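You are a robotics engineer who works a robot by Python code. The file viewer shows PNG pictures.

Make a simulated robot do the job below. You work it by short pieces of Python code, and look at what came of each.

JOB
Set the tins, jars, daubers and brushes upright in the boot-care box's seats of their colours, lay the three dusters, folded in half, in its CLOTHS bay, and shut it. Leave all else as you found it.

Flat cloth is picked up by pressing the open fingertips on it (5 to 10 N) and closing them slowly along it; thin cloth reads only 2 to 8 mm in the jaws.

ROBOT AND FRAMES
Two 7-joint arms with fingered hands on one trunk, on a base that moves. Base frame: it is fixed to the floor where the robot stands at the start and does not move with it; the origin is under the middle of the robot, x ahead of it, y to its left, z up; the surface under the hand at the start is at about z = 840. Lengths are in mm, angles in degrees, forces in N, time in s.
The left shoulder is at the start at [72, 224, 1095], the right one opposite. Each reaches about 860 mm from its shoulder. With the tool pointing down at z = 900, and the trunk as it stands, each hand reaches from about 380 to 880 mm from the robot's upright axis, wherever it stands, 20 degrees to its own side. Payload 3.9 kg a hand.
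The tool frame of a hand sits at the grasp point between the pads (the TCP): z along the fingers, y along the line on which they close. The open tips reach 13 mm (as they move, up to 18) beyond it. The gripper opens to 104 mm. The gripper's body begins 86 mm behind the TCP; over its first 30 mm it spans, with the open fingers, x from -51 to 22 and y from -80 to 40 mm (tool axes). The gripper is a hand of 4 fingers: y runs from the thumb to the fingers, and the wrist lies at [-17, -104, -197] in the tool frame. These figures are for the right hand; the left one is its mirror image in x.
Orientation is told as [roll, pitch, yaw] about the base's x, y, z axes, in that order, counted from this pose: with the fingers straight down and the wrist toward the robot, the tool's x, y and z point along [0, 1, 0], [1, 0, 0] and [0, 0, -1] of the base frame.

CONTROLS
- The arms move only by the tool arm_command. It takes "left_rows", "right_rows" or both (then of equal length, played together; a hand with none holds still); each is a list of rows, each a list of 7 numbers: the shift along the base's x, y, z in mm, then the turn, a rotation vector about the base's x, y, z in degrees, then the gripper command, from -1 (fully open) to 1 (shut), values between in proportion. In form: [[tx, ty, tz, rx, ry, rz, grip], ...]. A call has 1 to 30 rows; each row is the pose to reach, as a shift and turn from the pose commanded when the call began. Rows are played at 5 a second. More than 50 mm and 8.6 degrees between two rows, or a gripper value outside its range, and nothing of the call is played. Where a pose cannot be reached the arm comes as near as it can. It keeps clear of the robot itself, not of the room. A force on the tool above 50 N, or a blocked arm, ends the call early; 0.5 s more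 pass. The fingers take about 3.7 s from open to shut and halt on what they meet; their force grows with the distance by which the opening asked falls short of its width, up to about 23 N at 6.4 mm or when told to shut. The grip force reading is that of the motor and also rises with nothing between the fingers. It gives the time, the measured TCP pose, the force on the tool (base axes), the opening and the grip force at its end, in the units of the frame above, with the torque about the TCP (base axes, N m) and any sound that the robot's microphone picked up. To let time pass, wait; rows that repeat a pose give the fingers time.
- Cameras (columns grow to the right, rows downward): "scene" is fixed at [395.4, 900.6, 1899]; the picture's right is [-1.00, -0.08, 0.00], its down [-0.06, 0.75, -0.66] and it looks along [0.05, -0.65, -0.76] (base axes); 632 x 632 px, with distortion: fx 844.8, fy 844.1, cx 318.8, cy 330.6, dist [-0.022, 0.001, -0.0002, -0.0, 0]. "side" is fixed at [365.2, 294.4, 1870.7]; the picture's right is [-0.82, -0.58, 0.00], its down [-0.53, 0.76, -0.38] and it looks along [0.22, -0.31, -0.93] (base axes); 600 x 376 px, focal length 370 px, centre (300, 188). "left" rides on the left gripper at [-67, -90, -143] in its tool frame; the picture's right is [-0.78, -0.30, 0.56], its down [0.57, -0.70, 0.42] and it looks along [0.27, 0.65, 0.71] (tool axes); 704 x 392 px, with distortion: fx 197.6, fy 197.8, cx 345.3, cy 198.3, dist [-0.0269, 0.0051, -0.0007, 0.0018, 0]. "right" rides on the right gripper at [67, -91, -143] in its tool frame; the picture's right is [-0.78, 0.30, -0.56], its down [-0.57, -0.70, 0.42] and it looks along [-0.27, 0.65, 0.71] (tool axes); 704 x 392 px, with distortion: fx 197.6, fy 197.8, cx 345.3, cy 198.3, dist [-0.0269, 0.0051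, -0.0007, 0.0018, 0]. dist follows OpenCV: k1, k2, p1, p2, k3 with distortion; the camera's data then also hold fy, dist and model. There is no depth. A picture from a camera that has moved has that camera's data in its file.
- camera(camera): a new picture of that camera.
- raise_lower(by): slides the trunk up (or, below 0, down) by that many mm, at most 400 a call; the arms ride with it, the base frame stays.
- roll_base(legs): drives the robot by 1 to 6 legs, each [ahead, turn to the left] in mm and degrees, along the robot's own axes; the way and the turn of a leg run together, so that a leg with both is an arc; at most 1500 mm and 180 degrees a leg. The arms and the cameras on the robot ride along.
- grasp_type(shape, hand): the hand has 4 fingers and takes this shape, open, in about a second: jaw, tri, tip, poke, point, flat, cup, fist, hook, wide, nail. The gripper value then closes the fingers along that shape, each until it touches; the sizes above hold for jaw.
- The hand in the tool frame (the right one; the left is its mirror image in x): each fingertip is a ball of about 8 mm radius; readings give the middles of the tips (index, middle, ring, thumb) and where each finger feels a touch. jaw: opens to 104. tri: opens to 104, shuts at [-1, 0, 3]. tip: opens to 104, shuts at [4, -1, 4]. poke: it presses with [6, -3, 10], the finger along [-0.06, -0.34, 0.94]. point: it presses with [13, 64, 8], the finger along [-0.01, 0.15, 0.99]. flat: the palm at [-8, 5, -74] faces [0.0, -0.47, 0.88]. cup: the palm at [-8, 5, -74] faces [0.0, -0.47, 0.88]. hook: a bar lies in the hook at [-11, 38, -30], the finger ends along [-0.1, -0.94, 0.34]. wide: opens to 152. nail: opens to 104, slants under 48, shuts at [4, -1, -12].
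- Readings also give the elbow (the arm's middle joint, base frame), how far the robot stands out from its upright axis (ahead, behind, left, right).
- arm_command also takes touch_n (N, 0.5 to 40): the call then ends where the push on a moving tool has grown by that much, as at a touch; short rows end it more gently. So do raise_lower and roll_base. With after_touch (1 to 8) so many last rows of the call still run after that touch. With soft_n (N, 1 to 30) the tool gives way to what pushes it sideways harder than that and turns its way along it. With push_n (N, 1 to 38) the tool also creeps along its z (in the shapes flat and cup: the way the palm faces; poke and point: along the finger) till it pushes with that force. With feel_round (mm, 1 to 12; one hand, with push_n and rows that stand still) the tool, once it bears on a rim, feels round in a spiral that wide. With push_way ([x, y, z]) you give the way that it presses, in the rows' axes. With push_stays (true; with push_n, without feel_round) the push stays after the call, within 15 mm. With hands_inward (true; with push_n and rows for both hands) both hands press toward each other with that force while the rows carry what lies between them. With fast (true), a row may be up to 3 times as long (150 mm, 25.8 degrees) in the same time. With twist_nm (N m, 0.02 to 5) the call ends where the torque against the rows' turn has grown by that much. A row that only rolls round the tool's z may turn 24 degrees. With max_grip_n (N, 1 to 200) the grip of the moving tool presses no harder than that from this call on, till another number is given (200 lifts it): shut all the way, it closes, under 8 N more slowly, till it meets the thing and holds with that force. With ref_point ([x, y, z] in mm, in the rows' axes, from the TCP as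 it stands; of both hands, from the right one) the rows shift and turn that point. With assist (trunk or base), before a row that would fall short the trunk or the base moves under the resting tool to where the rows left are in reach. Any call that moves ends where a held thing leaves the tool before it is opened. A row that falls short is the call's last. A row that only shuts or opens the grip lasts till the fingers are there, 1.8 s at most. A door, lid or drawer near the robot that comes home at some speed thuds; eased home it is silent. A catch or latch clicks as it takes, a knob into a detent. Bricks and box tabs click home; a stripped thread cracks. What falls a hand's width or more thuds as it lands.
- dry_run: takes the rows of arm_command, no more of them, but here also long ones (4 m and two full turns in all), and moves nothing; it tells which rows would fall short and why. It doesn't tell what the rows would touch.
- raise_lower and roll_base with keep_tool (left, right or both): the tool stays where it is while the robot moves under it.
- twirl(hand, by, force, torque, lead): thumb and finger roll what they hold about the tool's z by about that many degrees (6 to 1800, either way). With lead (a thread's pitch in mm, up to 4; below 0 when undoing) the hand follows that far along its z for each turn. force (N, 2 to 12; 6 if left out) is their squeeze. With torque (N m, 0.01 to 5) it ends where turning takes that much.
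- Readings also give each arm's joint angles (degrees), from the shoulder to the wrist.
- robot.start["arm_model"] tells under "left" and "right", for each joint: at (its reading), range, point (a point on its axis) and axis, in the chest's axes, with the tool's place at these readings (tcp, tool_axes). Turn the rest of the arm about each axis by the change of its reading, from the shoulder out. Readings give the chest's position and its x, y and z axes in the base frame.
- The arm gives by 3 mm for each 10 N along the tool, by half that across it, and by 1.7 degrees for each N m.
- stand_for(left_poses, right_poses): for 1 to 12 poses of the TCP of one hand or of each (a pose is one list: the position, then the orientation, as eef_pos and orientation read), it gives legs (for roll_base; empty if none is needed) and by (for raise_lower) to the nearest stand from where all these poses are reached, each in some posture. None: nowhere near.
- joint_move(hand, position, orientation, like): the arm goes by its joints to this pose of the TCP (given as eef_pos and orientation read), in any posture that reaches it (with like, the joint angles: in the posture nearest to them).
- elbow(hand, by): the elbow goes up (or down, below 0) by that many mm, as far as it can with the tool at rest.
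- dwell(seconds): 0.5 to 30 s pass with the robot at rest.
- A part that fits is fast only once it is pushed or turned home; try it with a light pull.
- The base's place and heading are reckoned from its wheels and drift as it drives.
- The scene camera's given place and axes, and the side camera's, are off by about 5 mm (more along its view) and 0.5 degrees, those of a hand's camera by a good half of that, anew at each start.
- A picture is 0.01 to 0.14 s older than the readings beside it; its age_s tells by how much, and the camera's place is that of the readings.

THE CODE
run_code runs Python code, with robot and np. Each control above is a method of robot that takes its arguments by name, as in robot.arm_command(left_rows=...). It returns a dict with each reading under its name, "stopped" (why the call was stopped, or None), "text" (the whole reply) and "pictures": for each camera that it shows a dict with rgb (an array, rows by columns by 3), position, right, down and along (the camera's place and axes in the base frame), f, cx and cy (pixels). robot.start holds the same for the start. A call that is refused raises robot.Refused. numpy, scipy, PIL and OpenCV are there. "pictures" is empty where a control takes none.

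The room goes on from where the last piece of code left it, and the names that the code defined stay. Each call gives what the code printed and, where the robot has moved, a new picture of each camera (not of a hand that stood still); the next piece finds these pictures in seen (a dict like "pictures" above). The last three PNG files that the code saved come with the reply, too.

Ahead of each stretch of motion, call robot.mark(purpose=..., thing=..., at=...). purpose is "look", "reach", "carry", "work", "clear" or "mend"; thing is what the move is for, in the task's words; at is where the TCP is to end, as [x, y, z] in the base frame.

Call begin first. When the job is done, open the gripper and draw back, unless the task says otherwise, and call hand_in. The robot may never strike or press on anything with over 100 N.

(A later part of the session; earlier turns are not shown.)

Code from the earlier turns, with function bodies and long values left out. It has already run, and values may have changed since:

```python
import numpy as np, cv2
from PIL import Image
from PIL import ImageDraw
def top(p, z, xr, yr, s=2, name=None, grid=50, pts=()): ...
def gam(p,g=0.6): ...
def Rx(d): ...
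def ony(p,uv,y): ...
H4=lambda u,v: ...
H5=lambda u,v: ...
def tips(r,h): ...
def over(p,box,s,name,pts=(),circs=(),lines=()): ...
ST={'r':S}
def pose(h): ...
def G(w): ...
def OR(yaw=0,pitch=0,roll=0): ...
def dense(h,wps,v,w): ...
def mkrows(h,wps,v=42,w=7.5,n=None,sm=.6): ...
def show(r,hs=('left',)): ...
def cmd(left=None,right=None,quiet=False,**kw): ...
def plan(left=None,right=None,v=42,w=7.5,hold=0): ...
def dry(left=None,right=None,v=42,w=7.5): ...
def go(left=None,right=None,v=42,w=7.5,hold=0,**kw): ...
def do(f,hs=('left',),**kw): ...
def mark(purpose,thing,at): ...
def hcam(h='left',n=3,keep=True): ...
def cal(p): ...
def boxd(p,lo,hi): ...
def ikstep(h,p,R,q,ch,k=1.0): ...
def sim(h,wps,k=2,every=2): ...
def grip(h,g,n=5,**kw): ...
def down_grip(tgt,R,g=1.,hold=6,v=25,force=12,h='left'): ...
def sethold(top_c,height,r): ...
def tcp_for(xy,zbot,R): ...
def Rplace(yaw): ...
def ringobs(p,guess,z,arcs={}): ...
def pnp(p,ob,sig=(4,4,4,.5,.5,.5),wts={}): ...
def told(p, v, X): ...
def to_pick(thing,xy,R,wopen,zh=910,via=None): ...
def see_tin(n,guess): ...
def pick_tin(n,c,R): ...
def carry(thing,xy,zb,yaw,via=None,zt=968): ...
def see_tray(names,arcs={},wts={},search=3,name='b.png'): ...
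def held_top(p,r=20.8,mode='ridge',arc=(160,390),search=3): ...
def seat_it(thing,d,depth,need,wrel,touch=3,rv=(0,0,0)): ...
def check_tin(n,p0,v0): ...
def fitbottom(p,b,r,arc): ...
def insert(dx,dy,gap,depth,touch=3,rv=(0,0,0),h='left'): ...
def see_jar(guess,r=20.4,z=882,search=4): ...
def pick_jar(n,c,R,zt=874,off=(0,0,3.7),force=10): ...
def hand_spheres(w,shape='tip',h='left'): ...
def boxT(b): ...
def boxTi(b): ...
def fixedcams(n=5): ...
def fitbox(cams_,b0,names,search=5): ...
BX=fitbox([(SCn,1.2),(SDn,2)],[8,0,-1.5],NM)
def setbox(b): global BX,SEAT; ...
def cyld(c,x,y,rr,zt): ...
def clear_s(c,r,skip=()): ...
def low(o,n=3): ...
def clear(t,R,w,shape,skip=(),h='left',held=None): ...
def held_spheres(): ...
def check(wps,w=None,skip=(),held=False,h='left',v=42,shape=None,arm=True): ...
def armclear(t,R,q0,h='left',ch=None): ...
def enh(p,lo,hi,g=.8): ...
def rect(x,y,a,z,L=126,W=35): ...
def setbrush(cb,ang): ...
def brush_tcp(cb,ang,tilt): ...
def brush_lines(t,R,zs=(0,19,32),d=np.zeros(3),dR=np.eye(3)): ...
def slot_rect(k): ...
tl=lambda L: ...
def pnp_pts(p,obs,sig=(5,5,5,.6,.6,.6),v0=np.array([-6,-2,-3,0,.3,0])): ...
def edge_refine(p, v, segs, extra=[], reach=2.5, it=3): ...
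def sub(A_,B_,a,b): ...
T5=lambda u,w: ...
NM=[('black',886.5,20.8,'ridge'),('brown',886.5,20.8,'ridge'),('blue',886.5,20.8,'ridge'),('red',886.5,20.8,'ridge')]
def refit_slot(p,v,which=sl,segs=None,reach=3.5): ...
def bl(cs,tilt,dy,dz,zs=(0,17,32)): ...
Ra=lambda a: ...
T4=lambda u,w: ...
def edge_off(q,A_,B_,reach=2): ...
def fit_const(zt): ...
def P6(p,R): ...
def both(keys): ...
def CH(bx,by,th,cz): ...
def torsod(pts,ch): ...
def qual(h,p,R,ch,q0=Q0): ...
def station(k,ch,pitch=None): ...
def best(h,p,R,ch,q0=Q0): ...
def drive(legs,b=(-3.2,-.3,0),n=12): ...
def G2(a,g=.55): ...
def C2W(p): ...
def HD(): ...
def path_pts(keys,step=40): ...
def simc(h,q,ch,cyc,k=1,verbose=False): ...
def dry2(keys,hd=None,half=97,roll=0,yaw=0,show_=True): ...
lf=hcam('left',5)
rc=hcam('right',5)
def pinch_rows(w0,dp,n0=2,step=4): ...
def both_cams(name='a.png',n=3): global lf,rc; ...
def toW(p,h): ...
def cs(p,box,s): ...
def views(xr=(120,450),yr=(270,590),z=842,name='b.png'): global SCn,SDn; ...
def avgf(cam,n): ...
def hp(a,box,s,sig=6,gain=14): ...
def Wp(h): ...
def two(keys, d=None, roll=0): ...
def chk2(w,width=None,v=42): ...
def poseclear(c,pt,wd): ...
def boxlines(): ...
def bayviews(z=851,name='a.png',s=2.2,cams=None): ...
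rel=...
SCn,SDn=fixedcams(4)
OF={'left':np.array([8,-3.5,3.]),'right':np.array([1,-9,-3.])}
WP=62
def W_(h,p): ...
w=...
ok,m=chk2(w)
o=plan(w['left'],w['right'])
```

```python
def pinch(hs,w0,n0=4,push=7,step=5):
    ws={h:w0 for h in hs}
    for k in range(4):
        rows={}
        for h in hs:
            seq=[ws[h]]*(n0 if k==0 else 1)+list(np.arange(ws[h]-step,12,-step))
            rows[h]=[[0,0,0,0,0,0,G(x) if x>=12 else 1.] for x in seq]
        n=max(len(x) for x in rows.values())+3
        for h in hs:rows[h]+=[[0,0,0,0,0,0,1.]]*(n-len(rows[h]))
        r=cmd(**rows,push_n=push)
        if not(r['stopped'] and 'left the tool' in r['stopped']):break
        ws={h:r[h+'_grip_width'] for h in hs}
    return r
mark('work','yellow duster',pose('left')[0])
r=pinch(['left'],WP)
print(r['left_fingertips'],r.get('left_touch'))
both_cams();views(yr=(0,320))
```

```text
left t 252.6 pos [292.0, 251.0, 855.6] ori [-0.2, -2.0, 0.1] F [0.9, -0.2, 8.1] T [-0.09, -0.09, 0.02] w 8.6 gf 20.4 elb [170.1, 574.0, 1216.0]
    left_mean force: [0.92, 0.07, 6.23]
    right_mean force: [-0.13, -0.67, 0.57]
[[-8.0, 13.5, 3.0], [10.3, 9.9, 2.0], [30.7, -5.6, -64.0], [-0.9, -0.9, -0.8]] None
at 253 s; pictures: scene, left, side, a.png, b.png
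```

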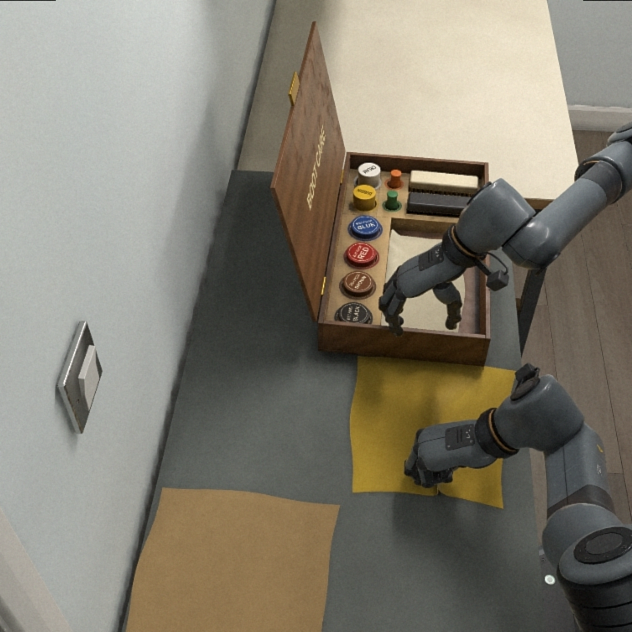

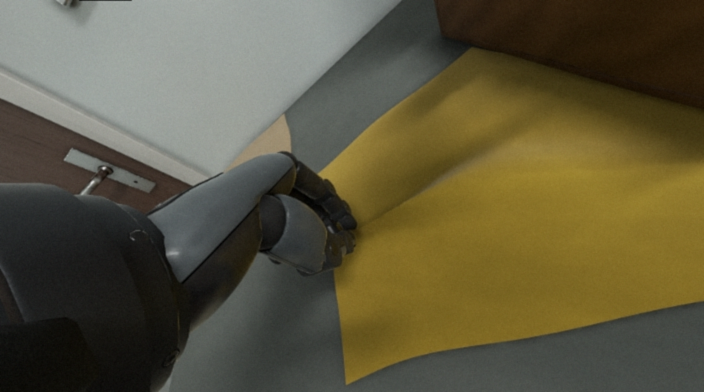

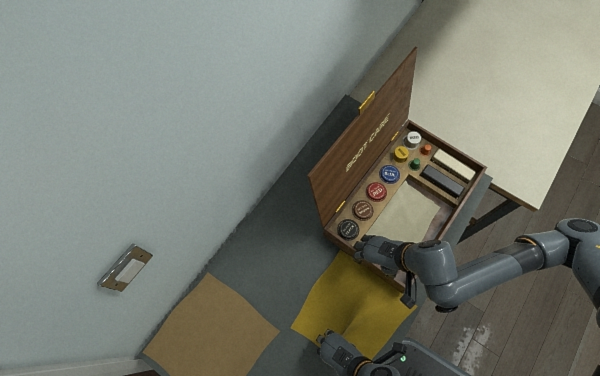

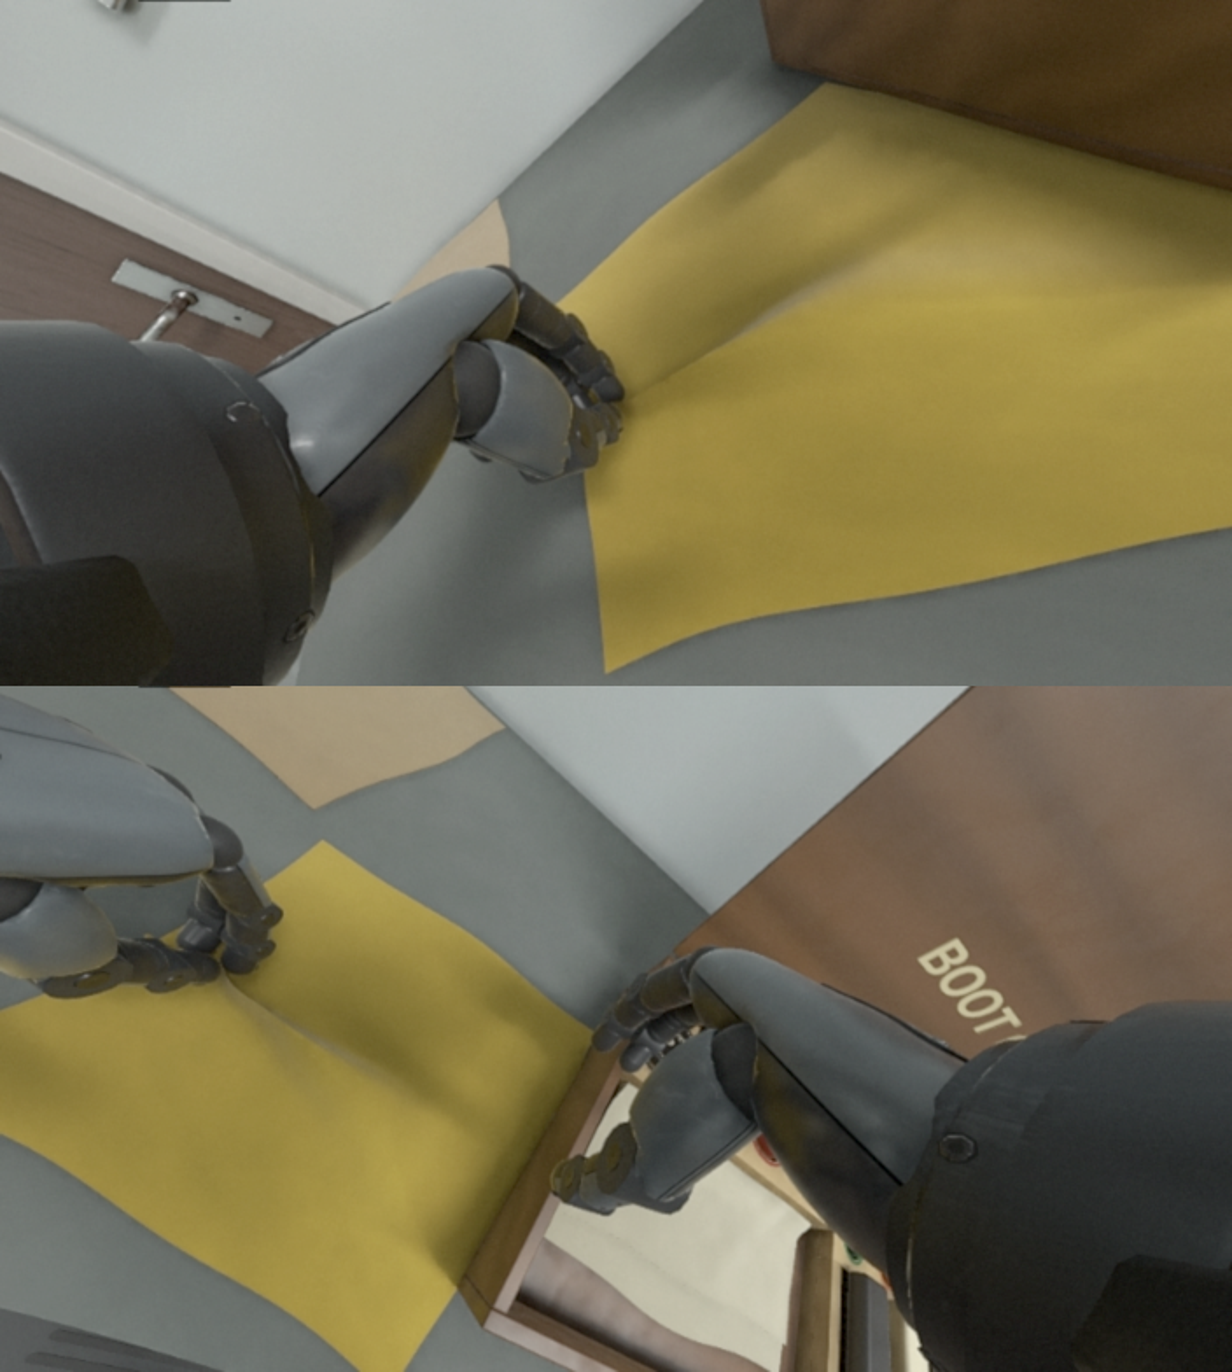

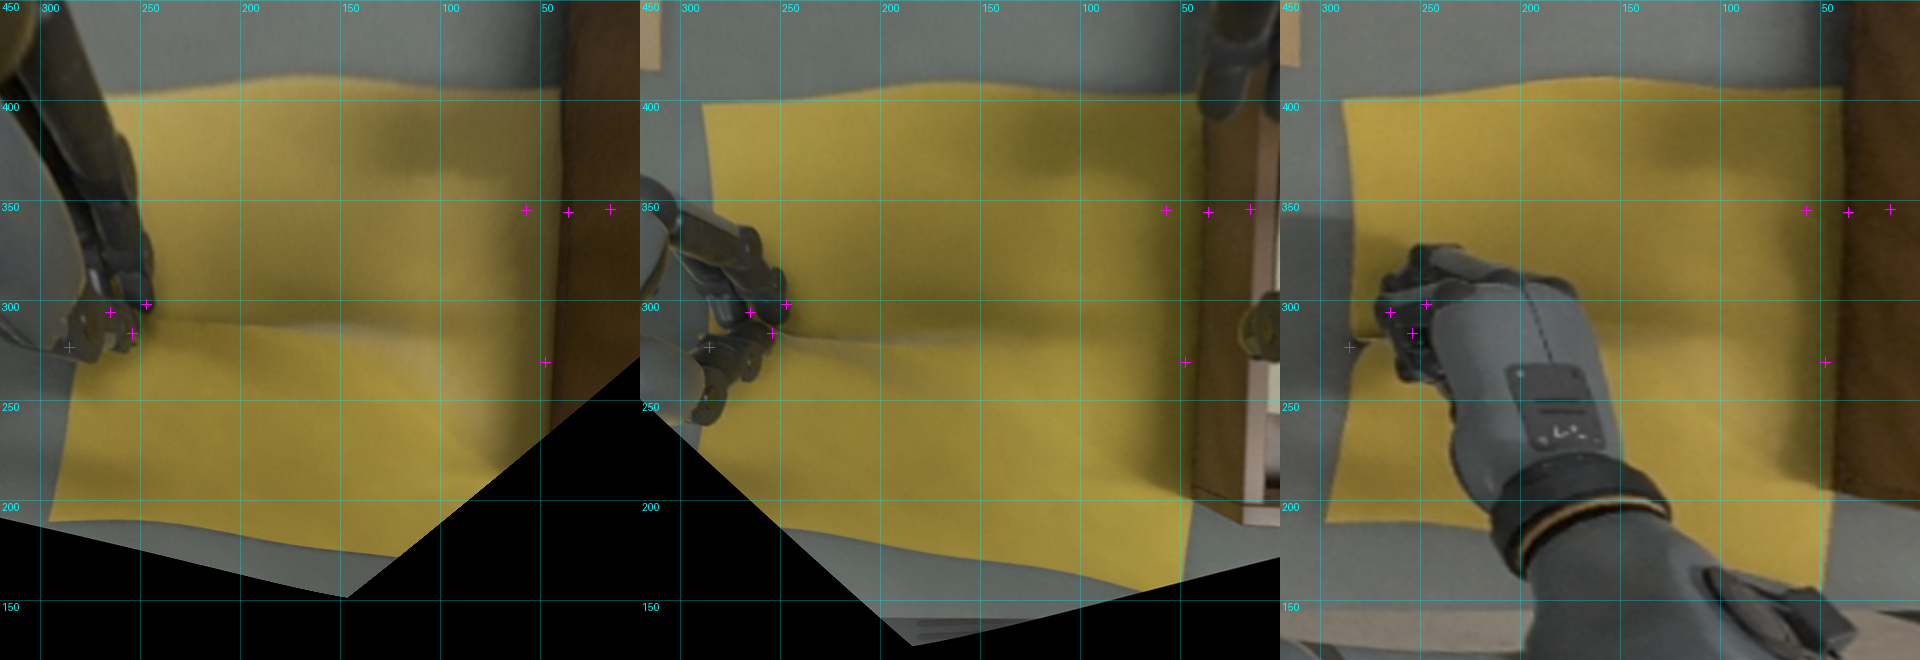

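```python
pl=pose('left')[0]
w={'left':[(pl+[0,3,12],None,1.,8),(pl+[0,30,18],None,1.,9),(pl+[0,30,18.1],None,1.,.02)],
   'right':[(W_('right',[296,80,938]),OR(0,5),G(WP),11),(W_('right',[284,100,925]),OR(0,1),G(WP),11),(W_('right',[281,101,880]),OR(0,-1.2),G(WP),15)]}
ok,m=chk2(w)
o=plan(w['left'],w['right']);print(((pose('left')[0]-OF['left']+o['left'][:,:3])-(pose('right')[0]-OF['right']+o['right'][:,:3])).round().tolist())
if ok:
    mark('work','yellow duster',w['left'][-1][0])
    r=go(**w)
    both_cams();views(yr=(20,340))
    print(fitbox([(SCn,1.2)],BX,NM))
```

```text
12 rows {'left': {'table': (1.2, 0), 'front': (145.2, 0), 'leftw': (145.2, 0), 'tray': (206.2, 0)}, 'right': {'leftw': (11.6, 0), 'table': (27.7, 11), 'tray': (49.2, 11), 'front': (50.4, 11)}} every row is in reach
[[-23.0, 206.0, -85.0], [-20.0, 201.0, -79.0], [-17.0, 197.0, -74.0], [-14.0, 196.0, -71.0], [-11.0, 196.0, -67.0], [-6.0, 194.0, -62.0], [-2.0, 188.0, -56.0], [0.0, 185.0, -47.0], [1.0, 184.0, -34.0], [2.0, 184.0, -21.0], [3.0, 184.0, -12.0], [3.0, 184.0, -9.0]]
left t 255.3 pos [291.0, 279.1, 869.3] ori [-0.1, -1.5, -0.1] F [1.0, -5.3, -0.5] T [-0.08, -0.06, 0.01] w 7.0 gf 19.8 elb [157.0, 603.0, 1231.0]
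right t 255.3 pos [282.2, 91.6, 877.0] ori [0.0, -1.3, 0.0] F [-0.2, -0.9, 0.7] T [0.11, 0.02, 0.06] w 59.9 gf 0.0 elb [-44.9, -193.0, 1055.0]
black [417.1 -12.   20.8] 9.0
brown [413.9 -84.3  20.8] 10.0
blue [ 408.7 -225.3   21. ] 10.0
red [ 412.6 -154.9   20.9] 9.9
box [9.07, 8.2, -2.19] [-0.  -0.1  0.4  0.9  0.3 -1.  -0.9  0.1]
[ 9.1  8.2 -2.2]
at 255 s; pictures: scene, right, left, side, a.png, b.png
```

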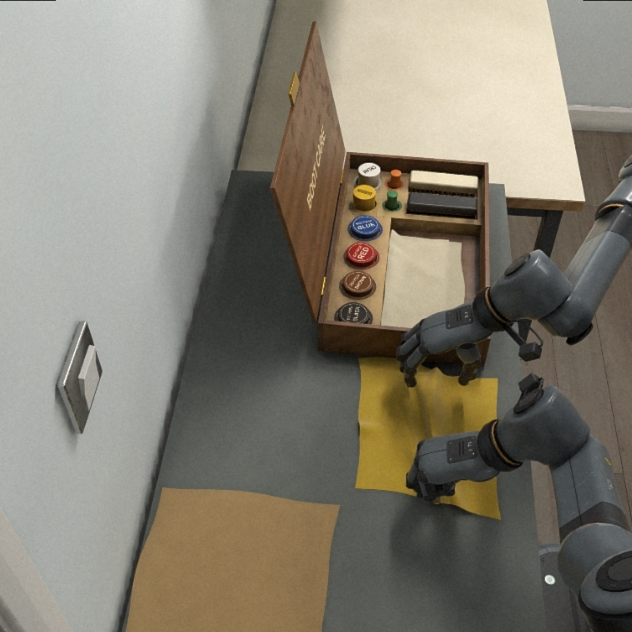

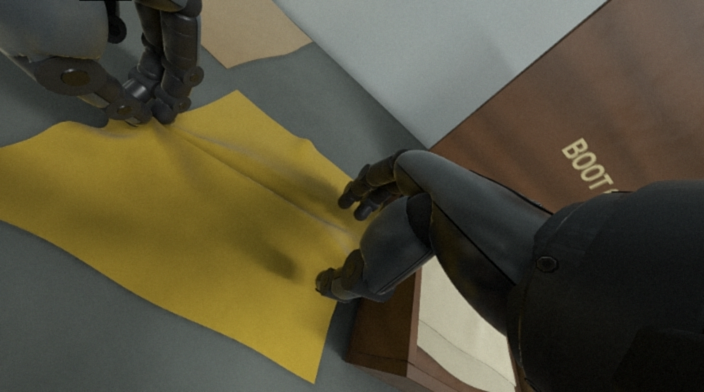

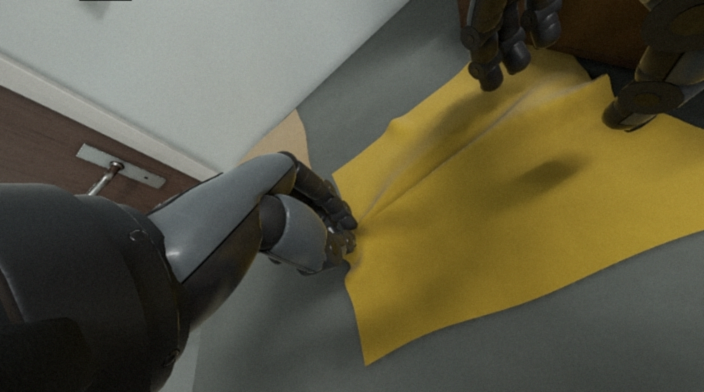

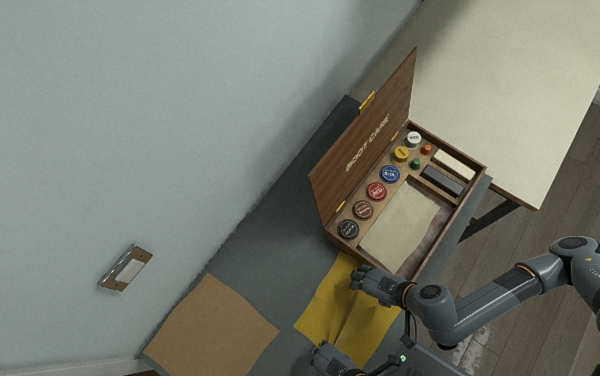

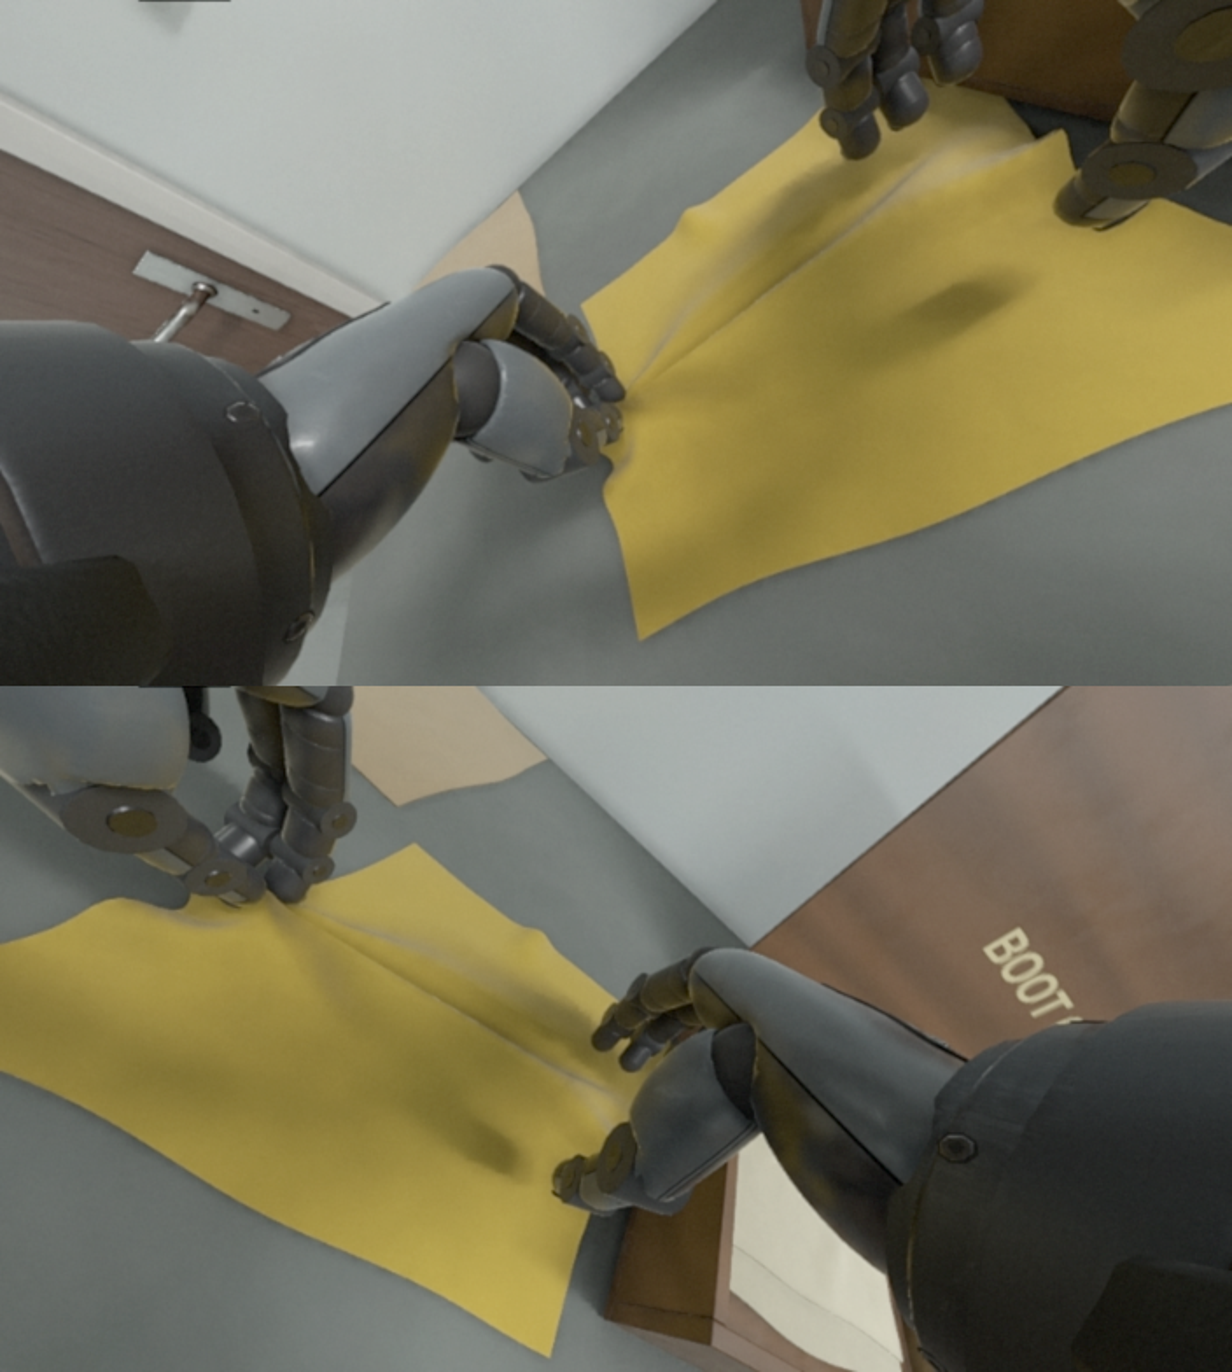

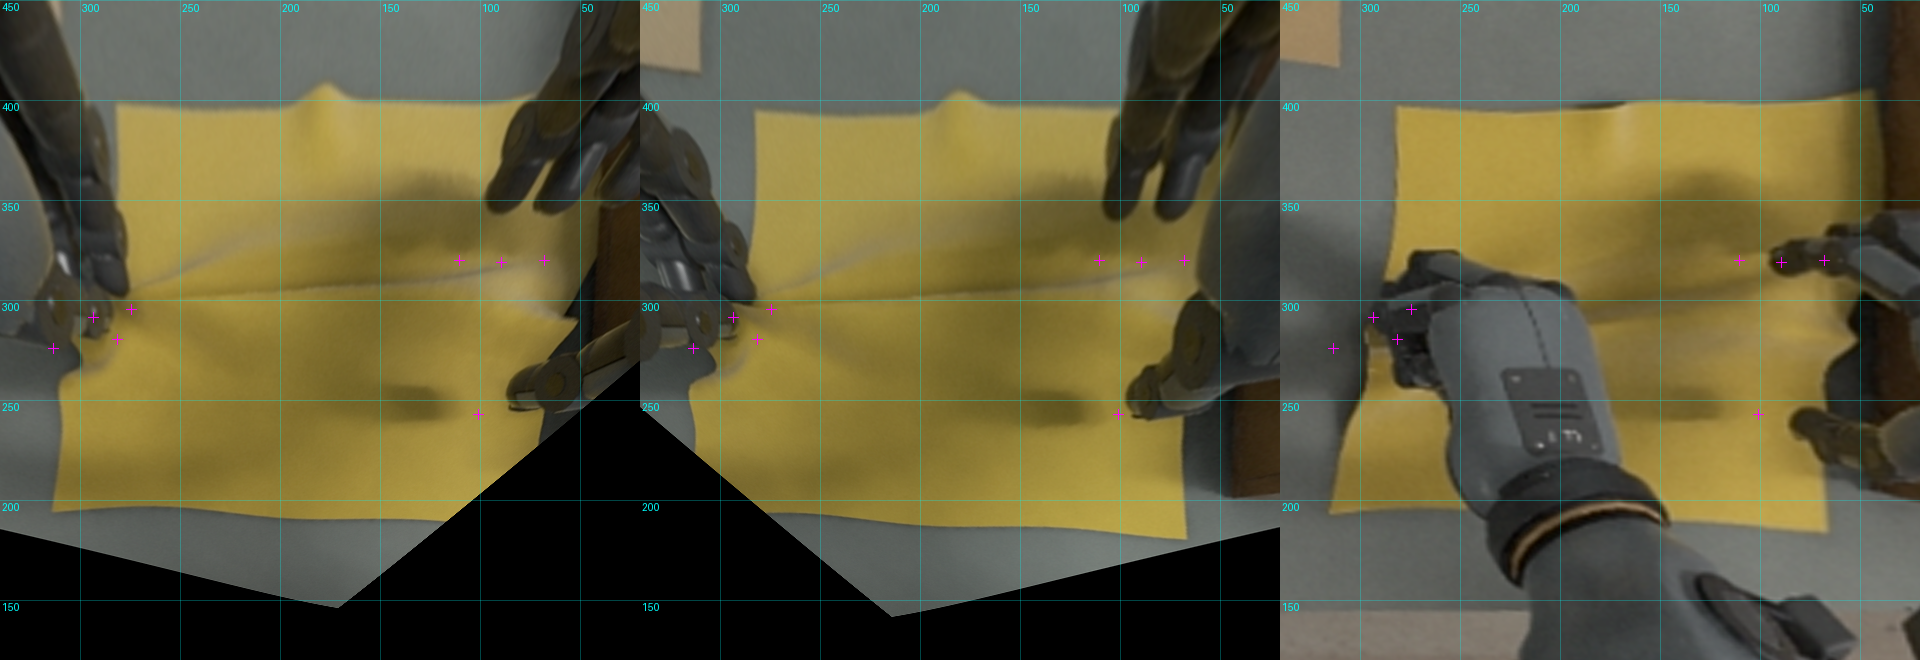

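```python
mark('mend','yellow duster',pose('left')[0]+[0,15,0])
r=cmd(left=[[0,2.5*i,0,0,0,0,1.] for i in range(1,7)],touch_n=6)
both_cams();views(yr=(20,340))
b=fitbox([(SCn,1.2)],BX,NM)
```

```text
left t 256.8 pos [291.8, 292.6, 870.0] ori [-0.2, -1.7, -0.1] F [2.0, -6.6, -0.6] T [-0.12, -0.04, -0.01] w 6.8 gf 19.5 elb [151.9, 612.0, 1237.1]
black [417.1 -11.9  20.8] 9.1
brown [413.8 -84.2  20.9] 9.9
blue [ 408.7 -225.2   21. ] 10.1
red [ 412.6 -154.8   20.9] 9.9
box [9.03, 8.28, -2.19] [-0.  -0.1  0.4  0.9  0.3 -0.9 -0.9  0.1]
at 257 s; pictures: scene, left, side, a.png, b.png
```

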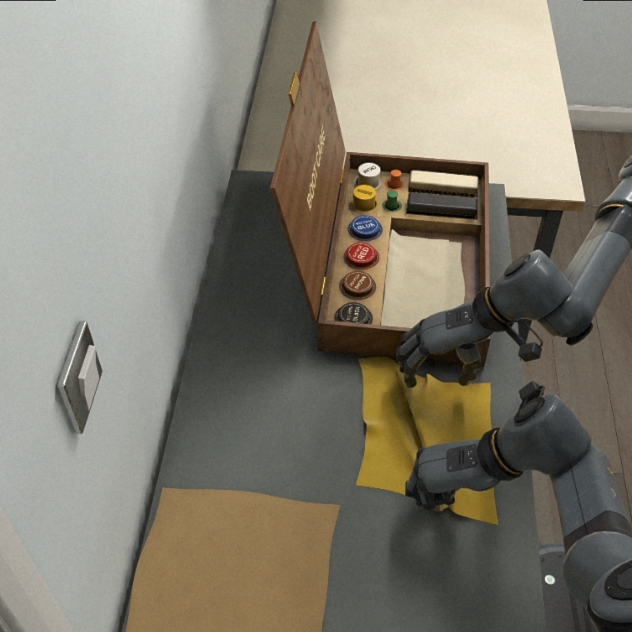

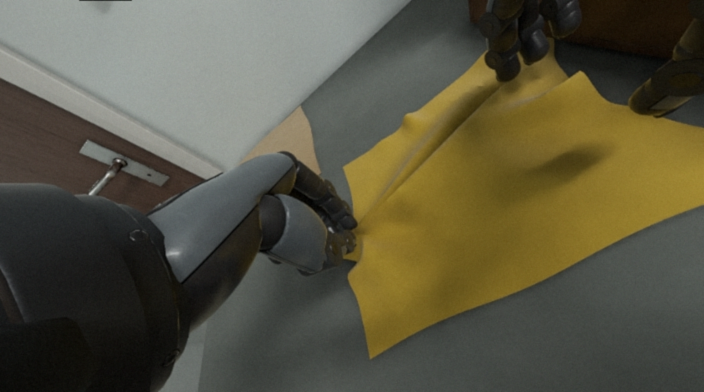

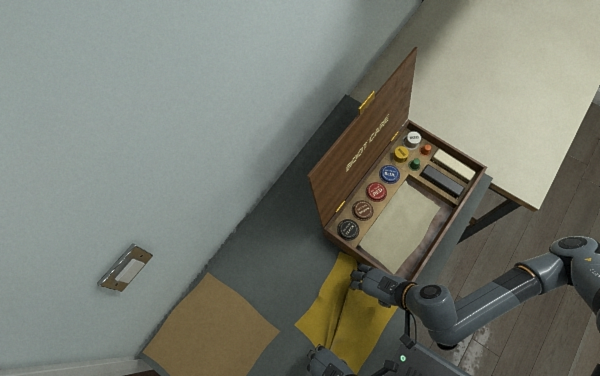

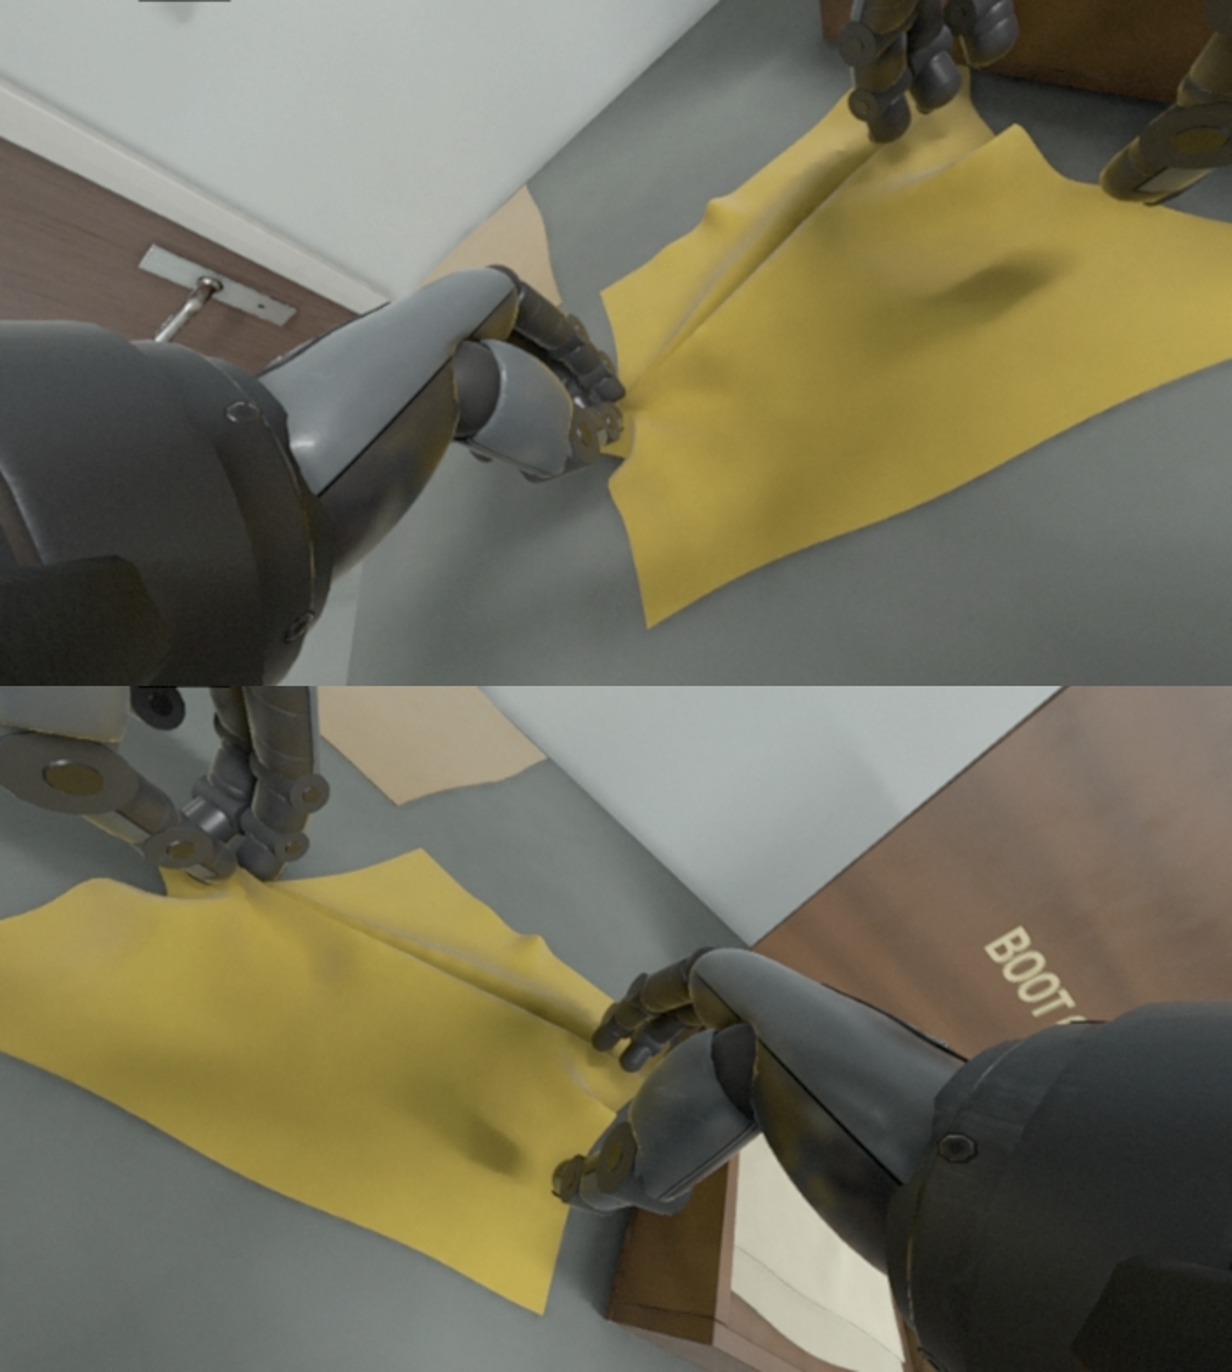

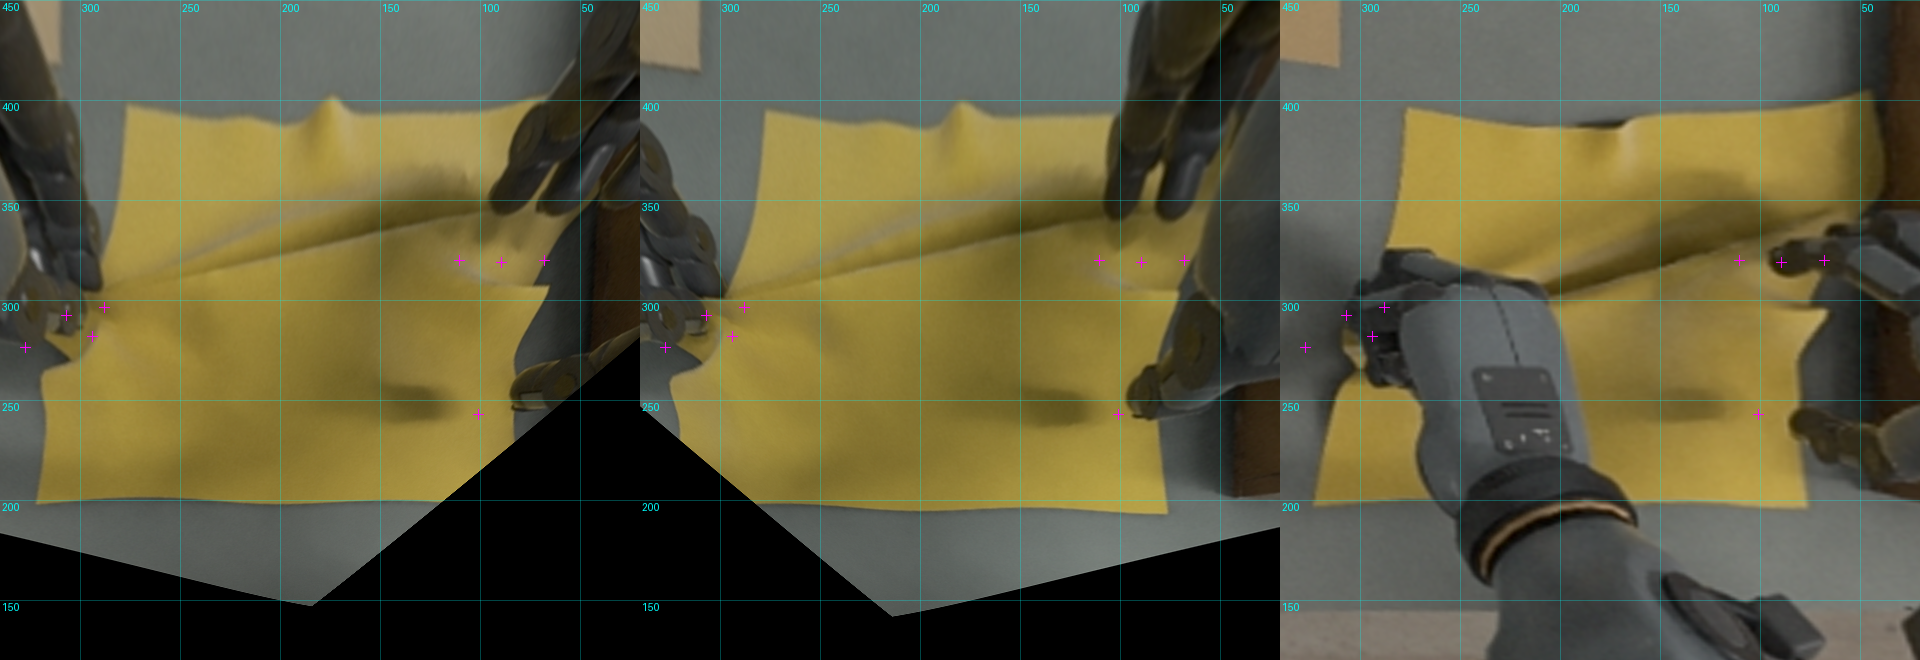

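```python
mark('mend','yellow duster',pose('left')[0]+[0,15,0])
r=cmd(left=[[0,2.5*i,0,0,0,0,1.] for i in range(1,7)],touch_n=5)
both_cams();views(yr=(20,360))
b=fitbox([(SCn,1.2)],BX,NM)
```

```text
left t 258.5 pos [290.9, 312.0, 869.2] ori [0.1, -1.5, 0.0] F [-0.2, -0.1, 0.0] T [-0.01, -0.03, 0.01] w 6.6 gf 20.2 elb [142.0, 626.0, 1241.8]
black [416.9 -11.4  20.8] 9.9
brown [413.9 -83.8  20.8] 10.3
blue [ 408.7 -225.    21. ] 9.9
red [ 412.6 -154.    20.9] 9.5
box [9.04, 8.78, -2.16] [ 0.  -0.1  0.3  1.1  0.3 -0.7 -0.9 -0.1]
at 259 s; pictures: scene, left, side, a.png
```

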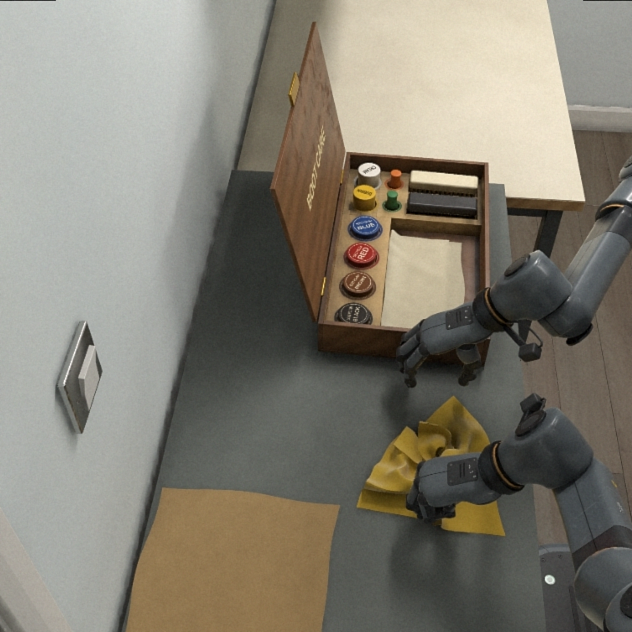

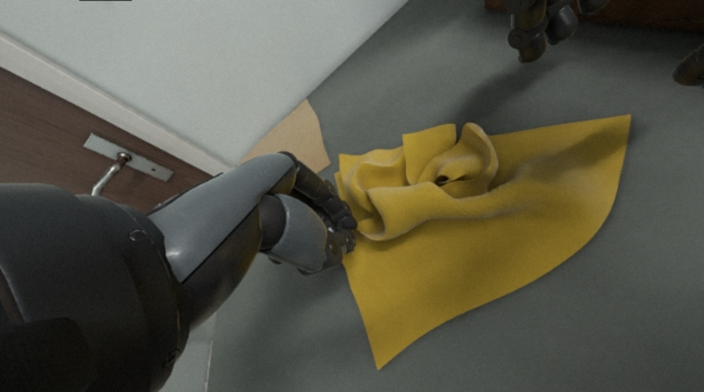

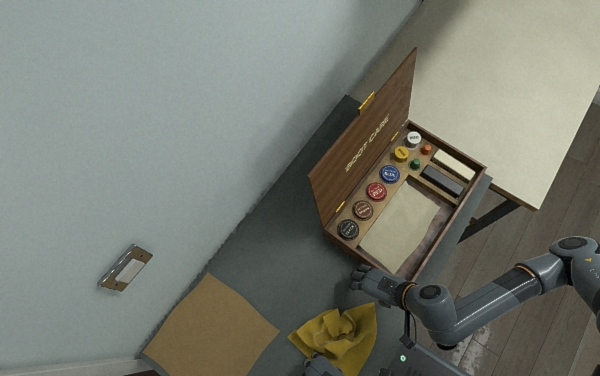

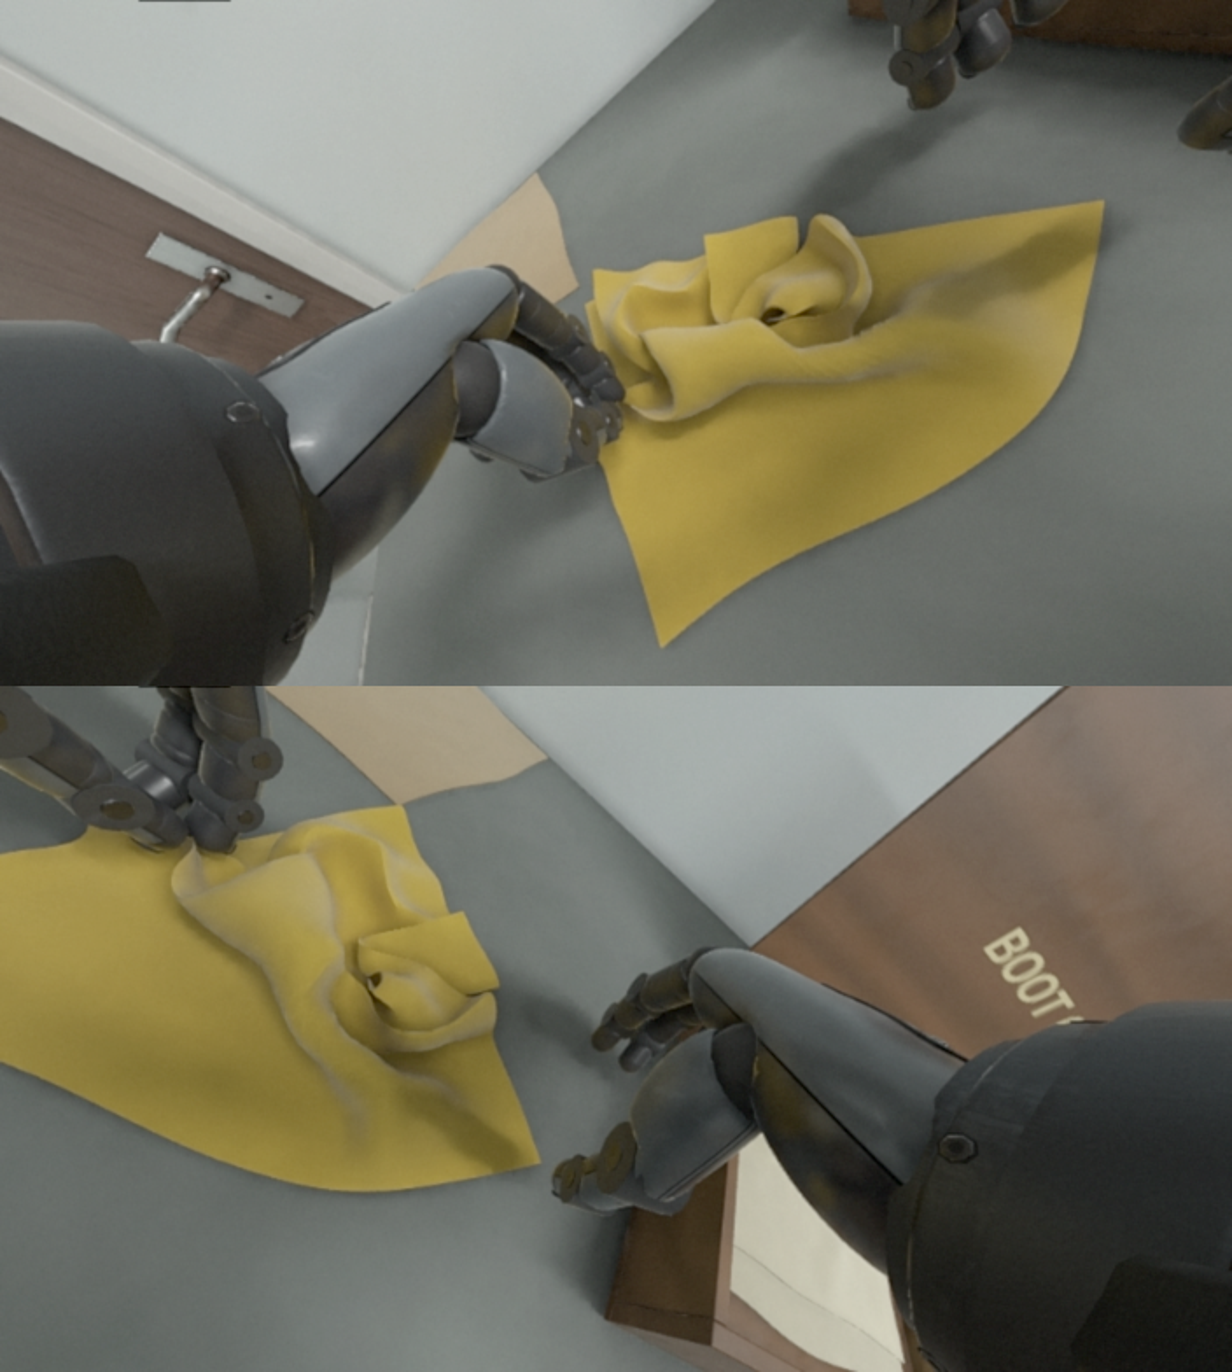

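```python
setbox(b)
lf=hcam('left',8);rc=hcam('right',8);SCn,SDn=fixedcams(8)
def gridcrop(p,box,s,step=10):
    im=cs(p,box,s);d=ImageDraw.Draw(im,'RGBA')
    for u in range(int(np.ceil(box[0]/step)*step),box[2],step):
        x=(u+.5-box[0])*s;d.line([(x,0),(x,8)],fill=(255,0,255,255));d.text((x+2,8),str(u),fill=(255,0,255,255)) if u%(2*step)==0 else None
    for v in range(int(np.ceil(box[1]/step)*step),box[3],step):
        y=(v+.5-box[1])*s;d.line([(0,y),(8,y)],fill=(255,0,255,255));d.text((10,y-5),str(v),fill=(255,0,255,255)) if v%(2*step)==0 else None
    return im
gridcrop(lf,(320,100,560,260),6).save('a.png');gridcrop(rc,(80,50,330,300),5).save('b.png')
a=gridcrop(SCn,(350,385,510,545),6);b_=gridcrop(SDn,(280,280,386,376),10)
Image.fromarray(np.hstack([np.array(a),np.array(b_)])).save('c.png')
```

```text
at 259 s; pictures: a.png, b.png
```

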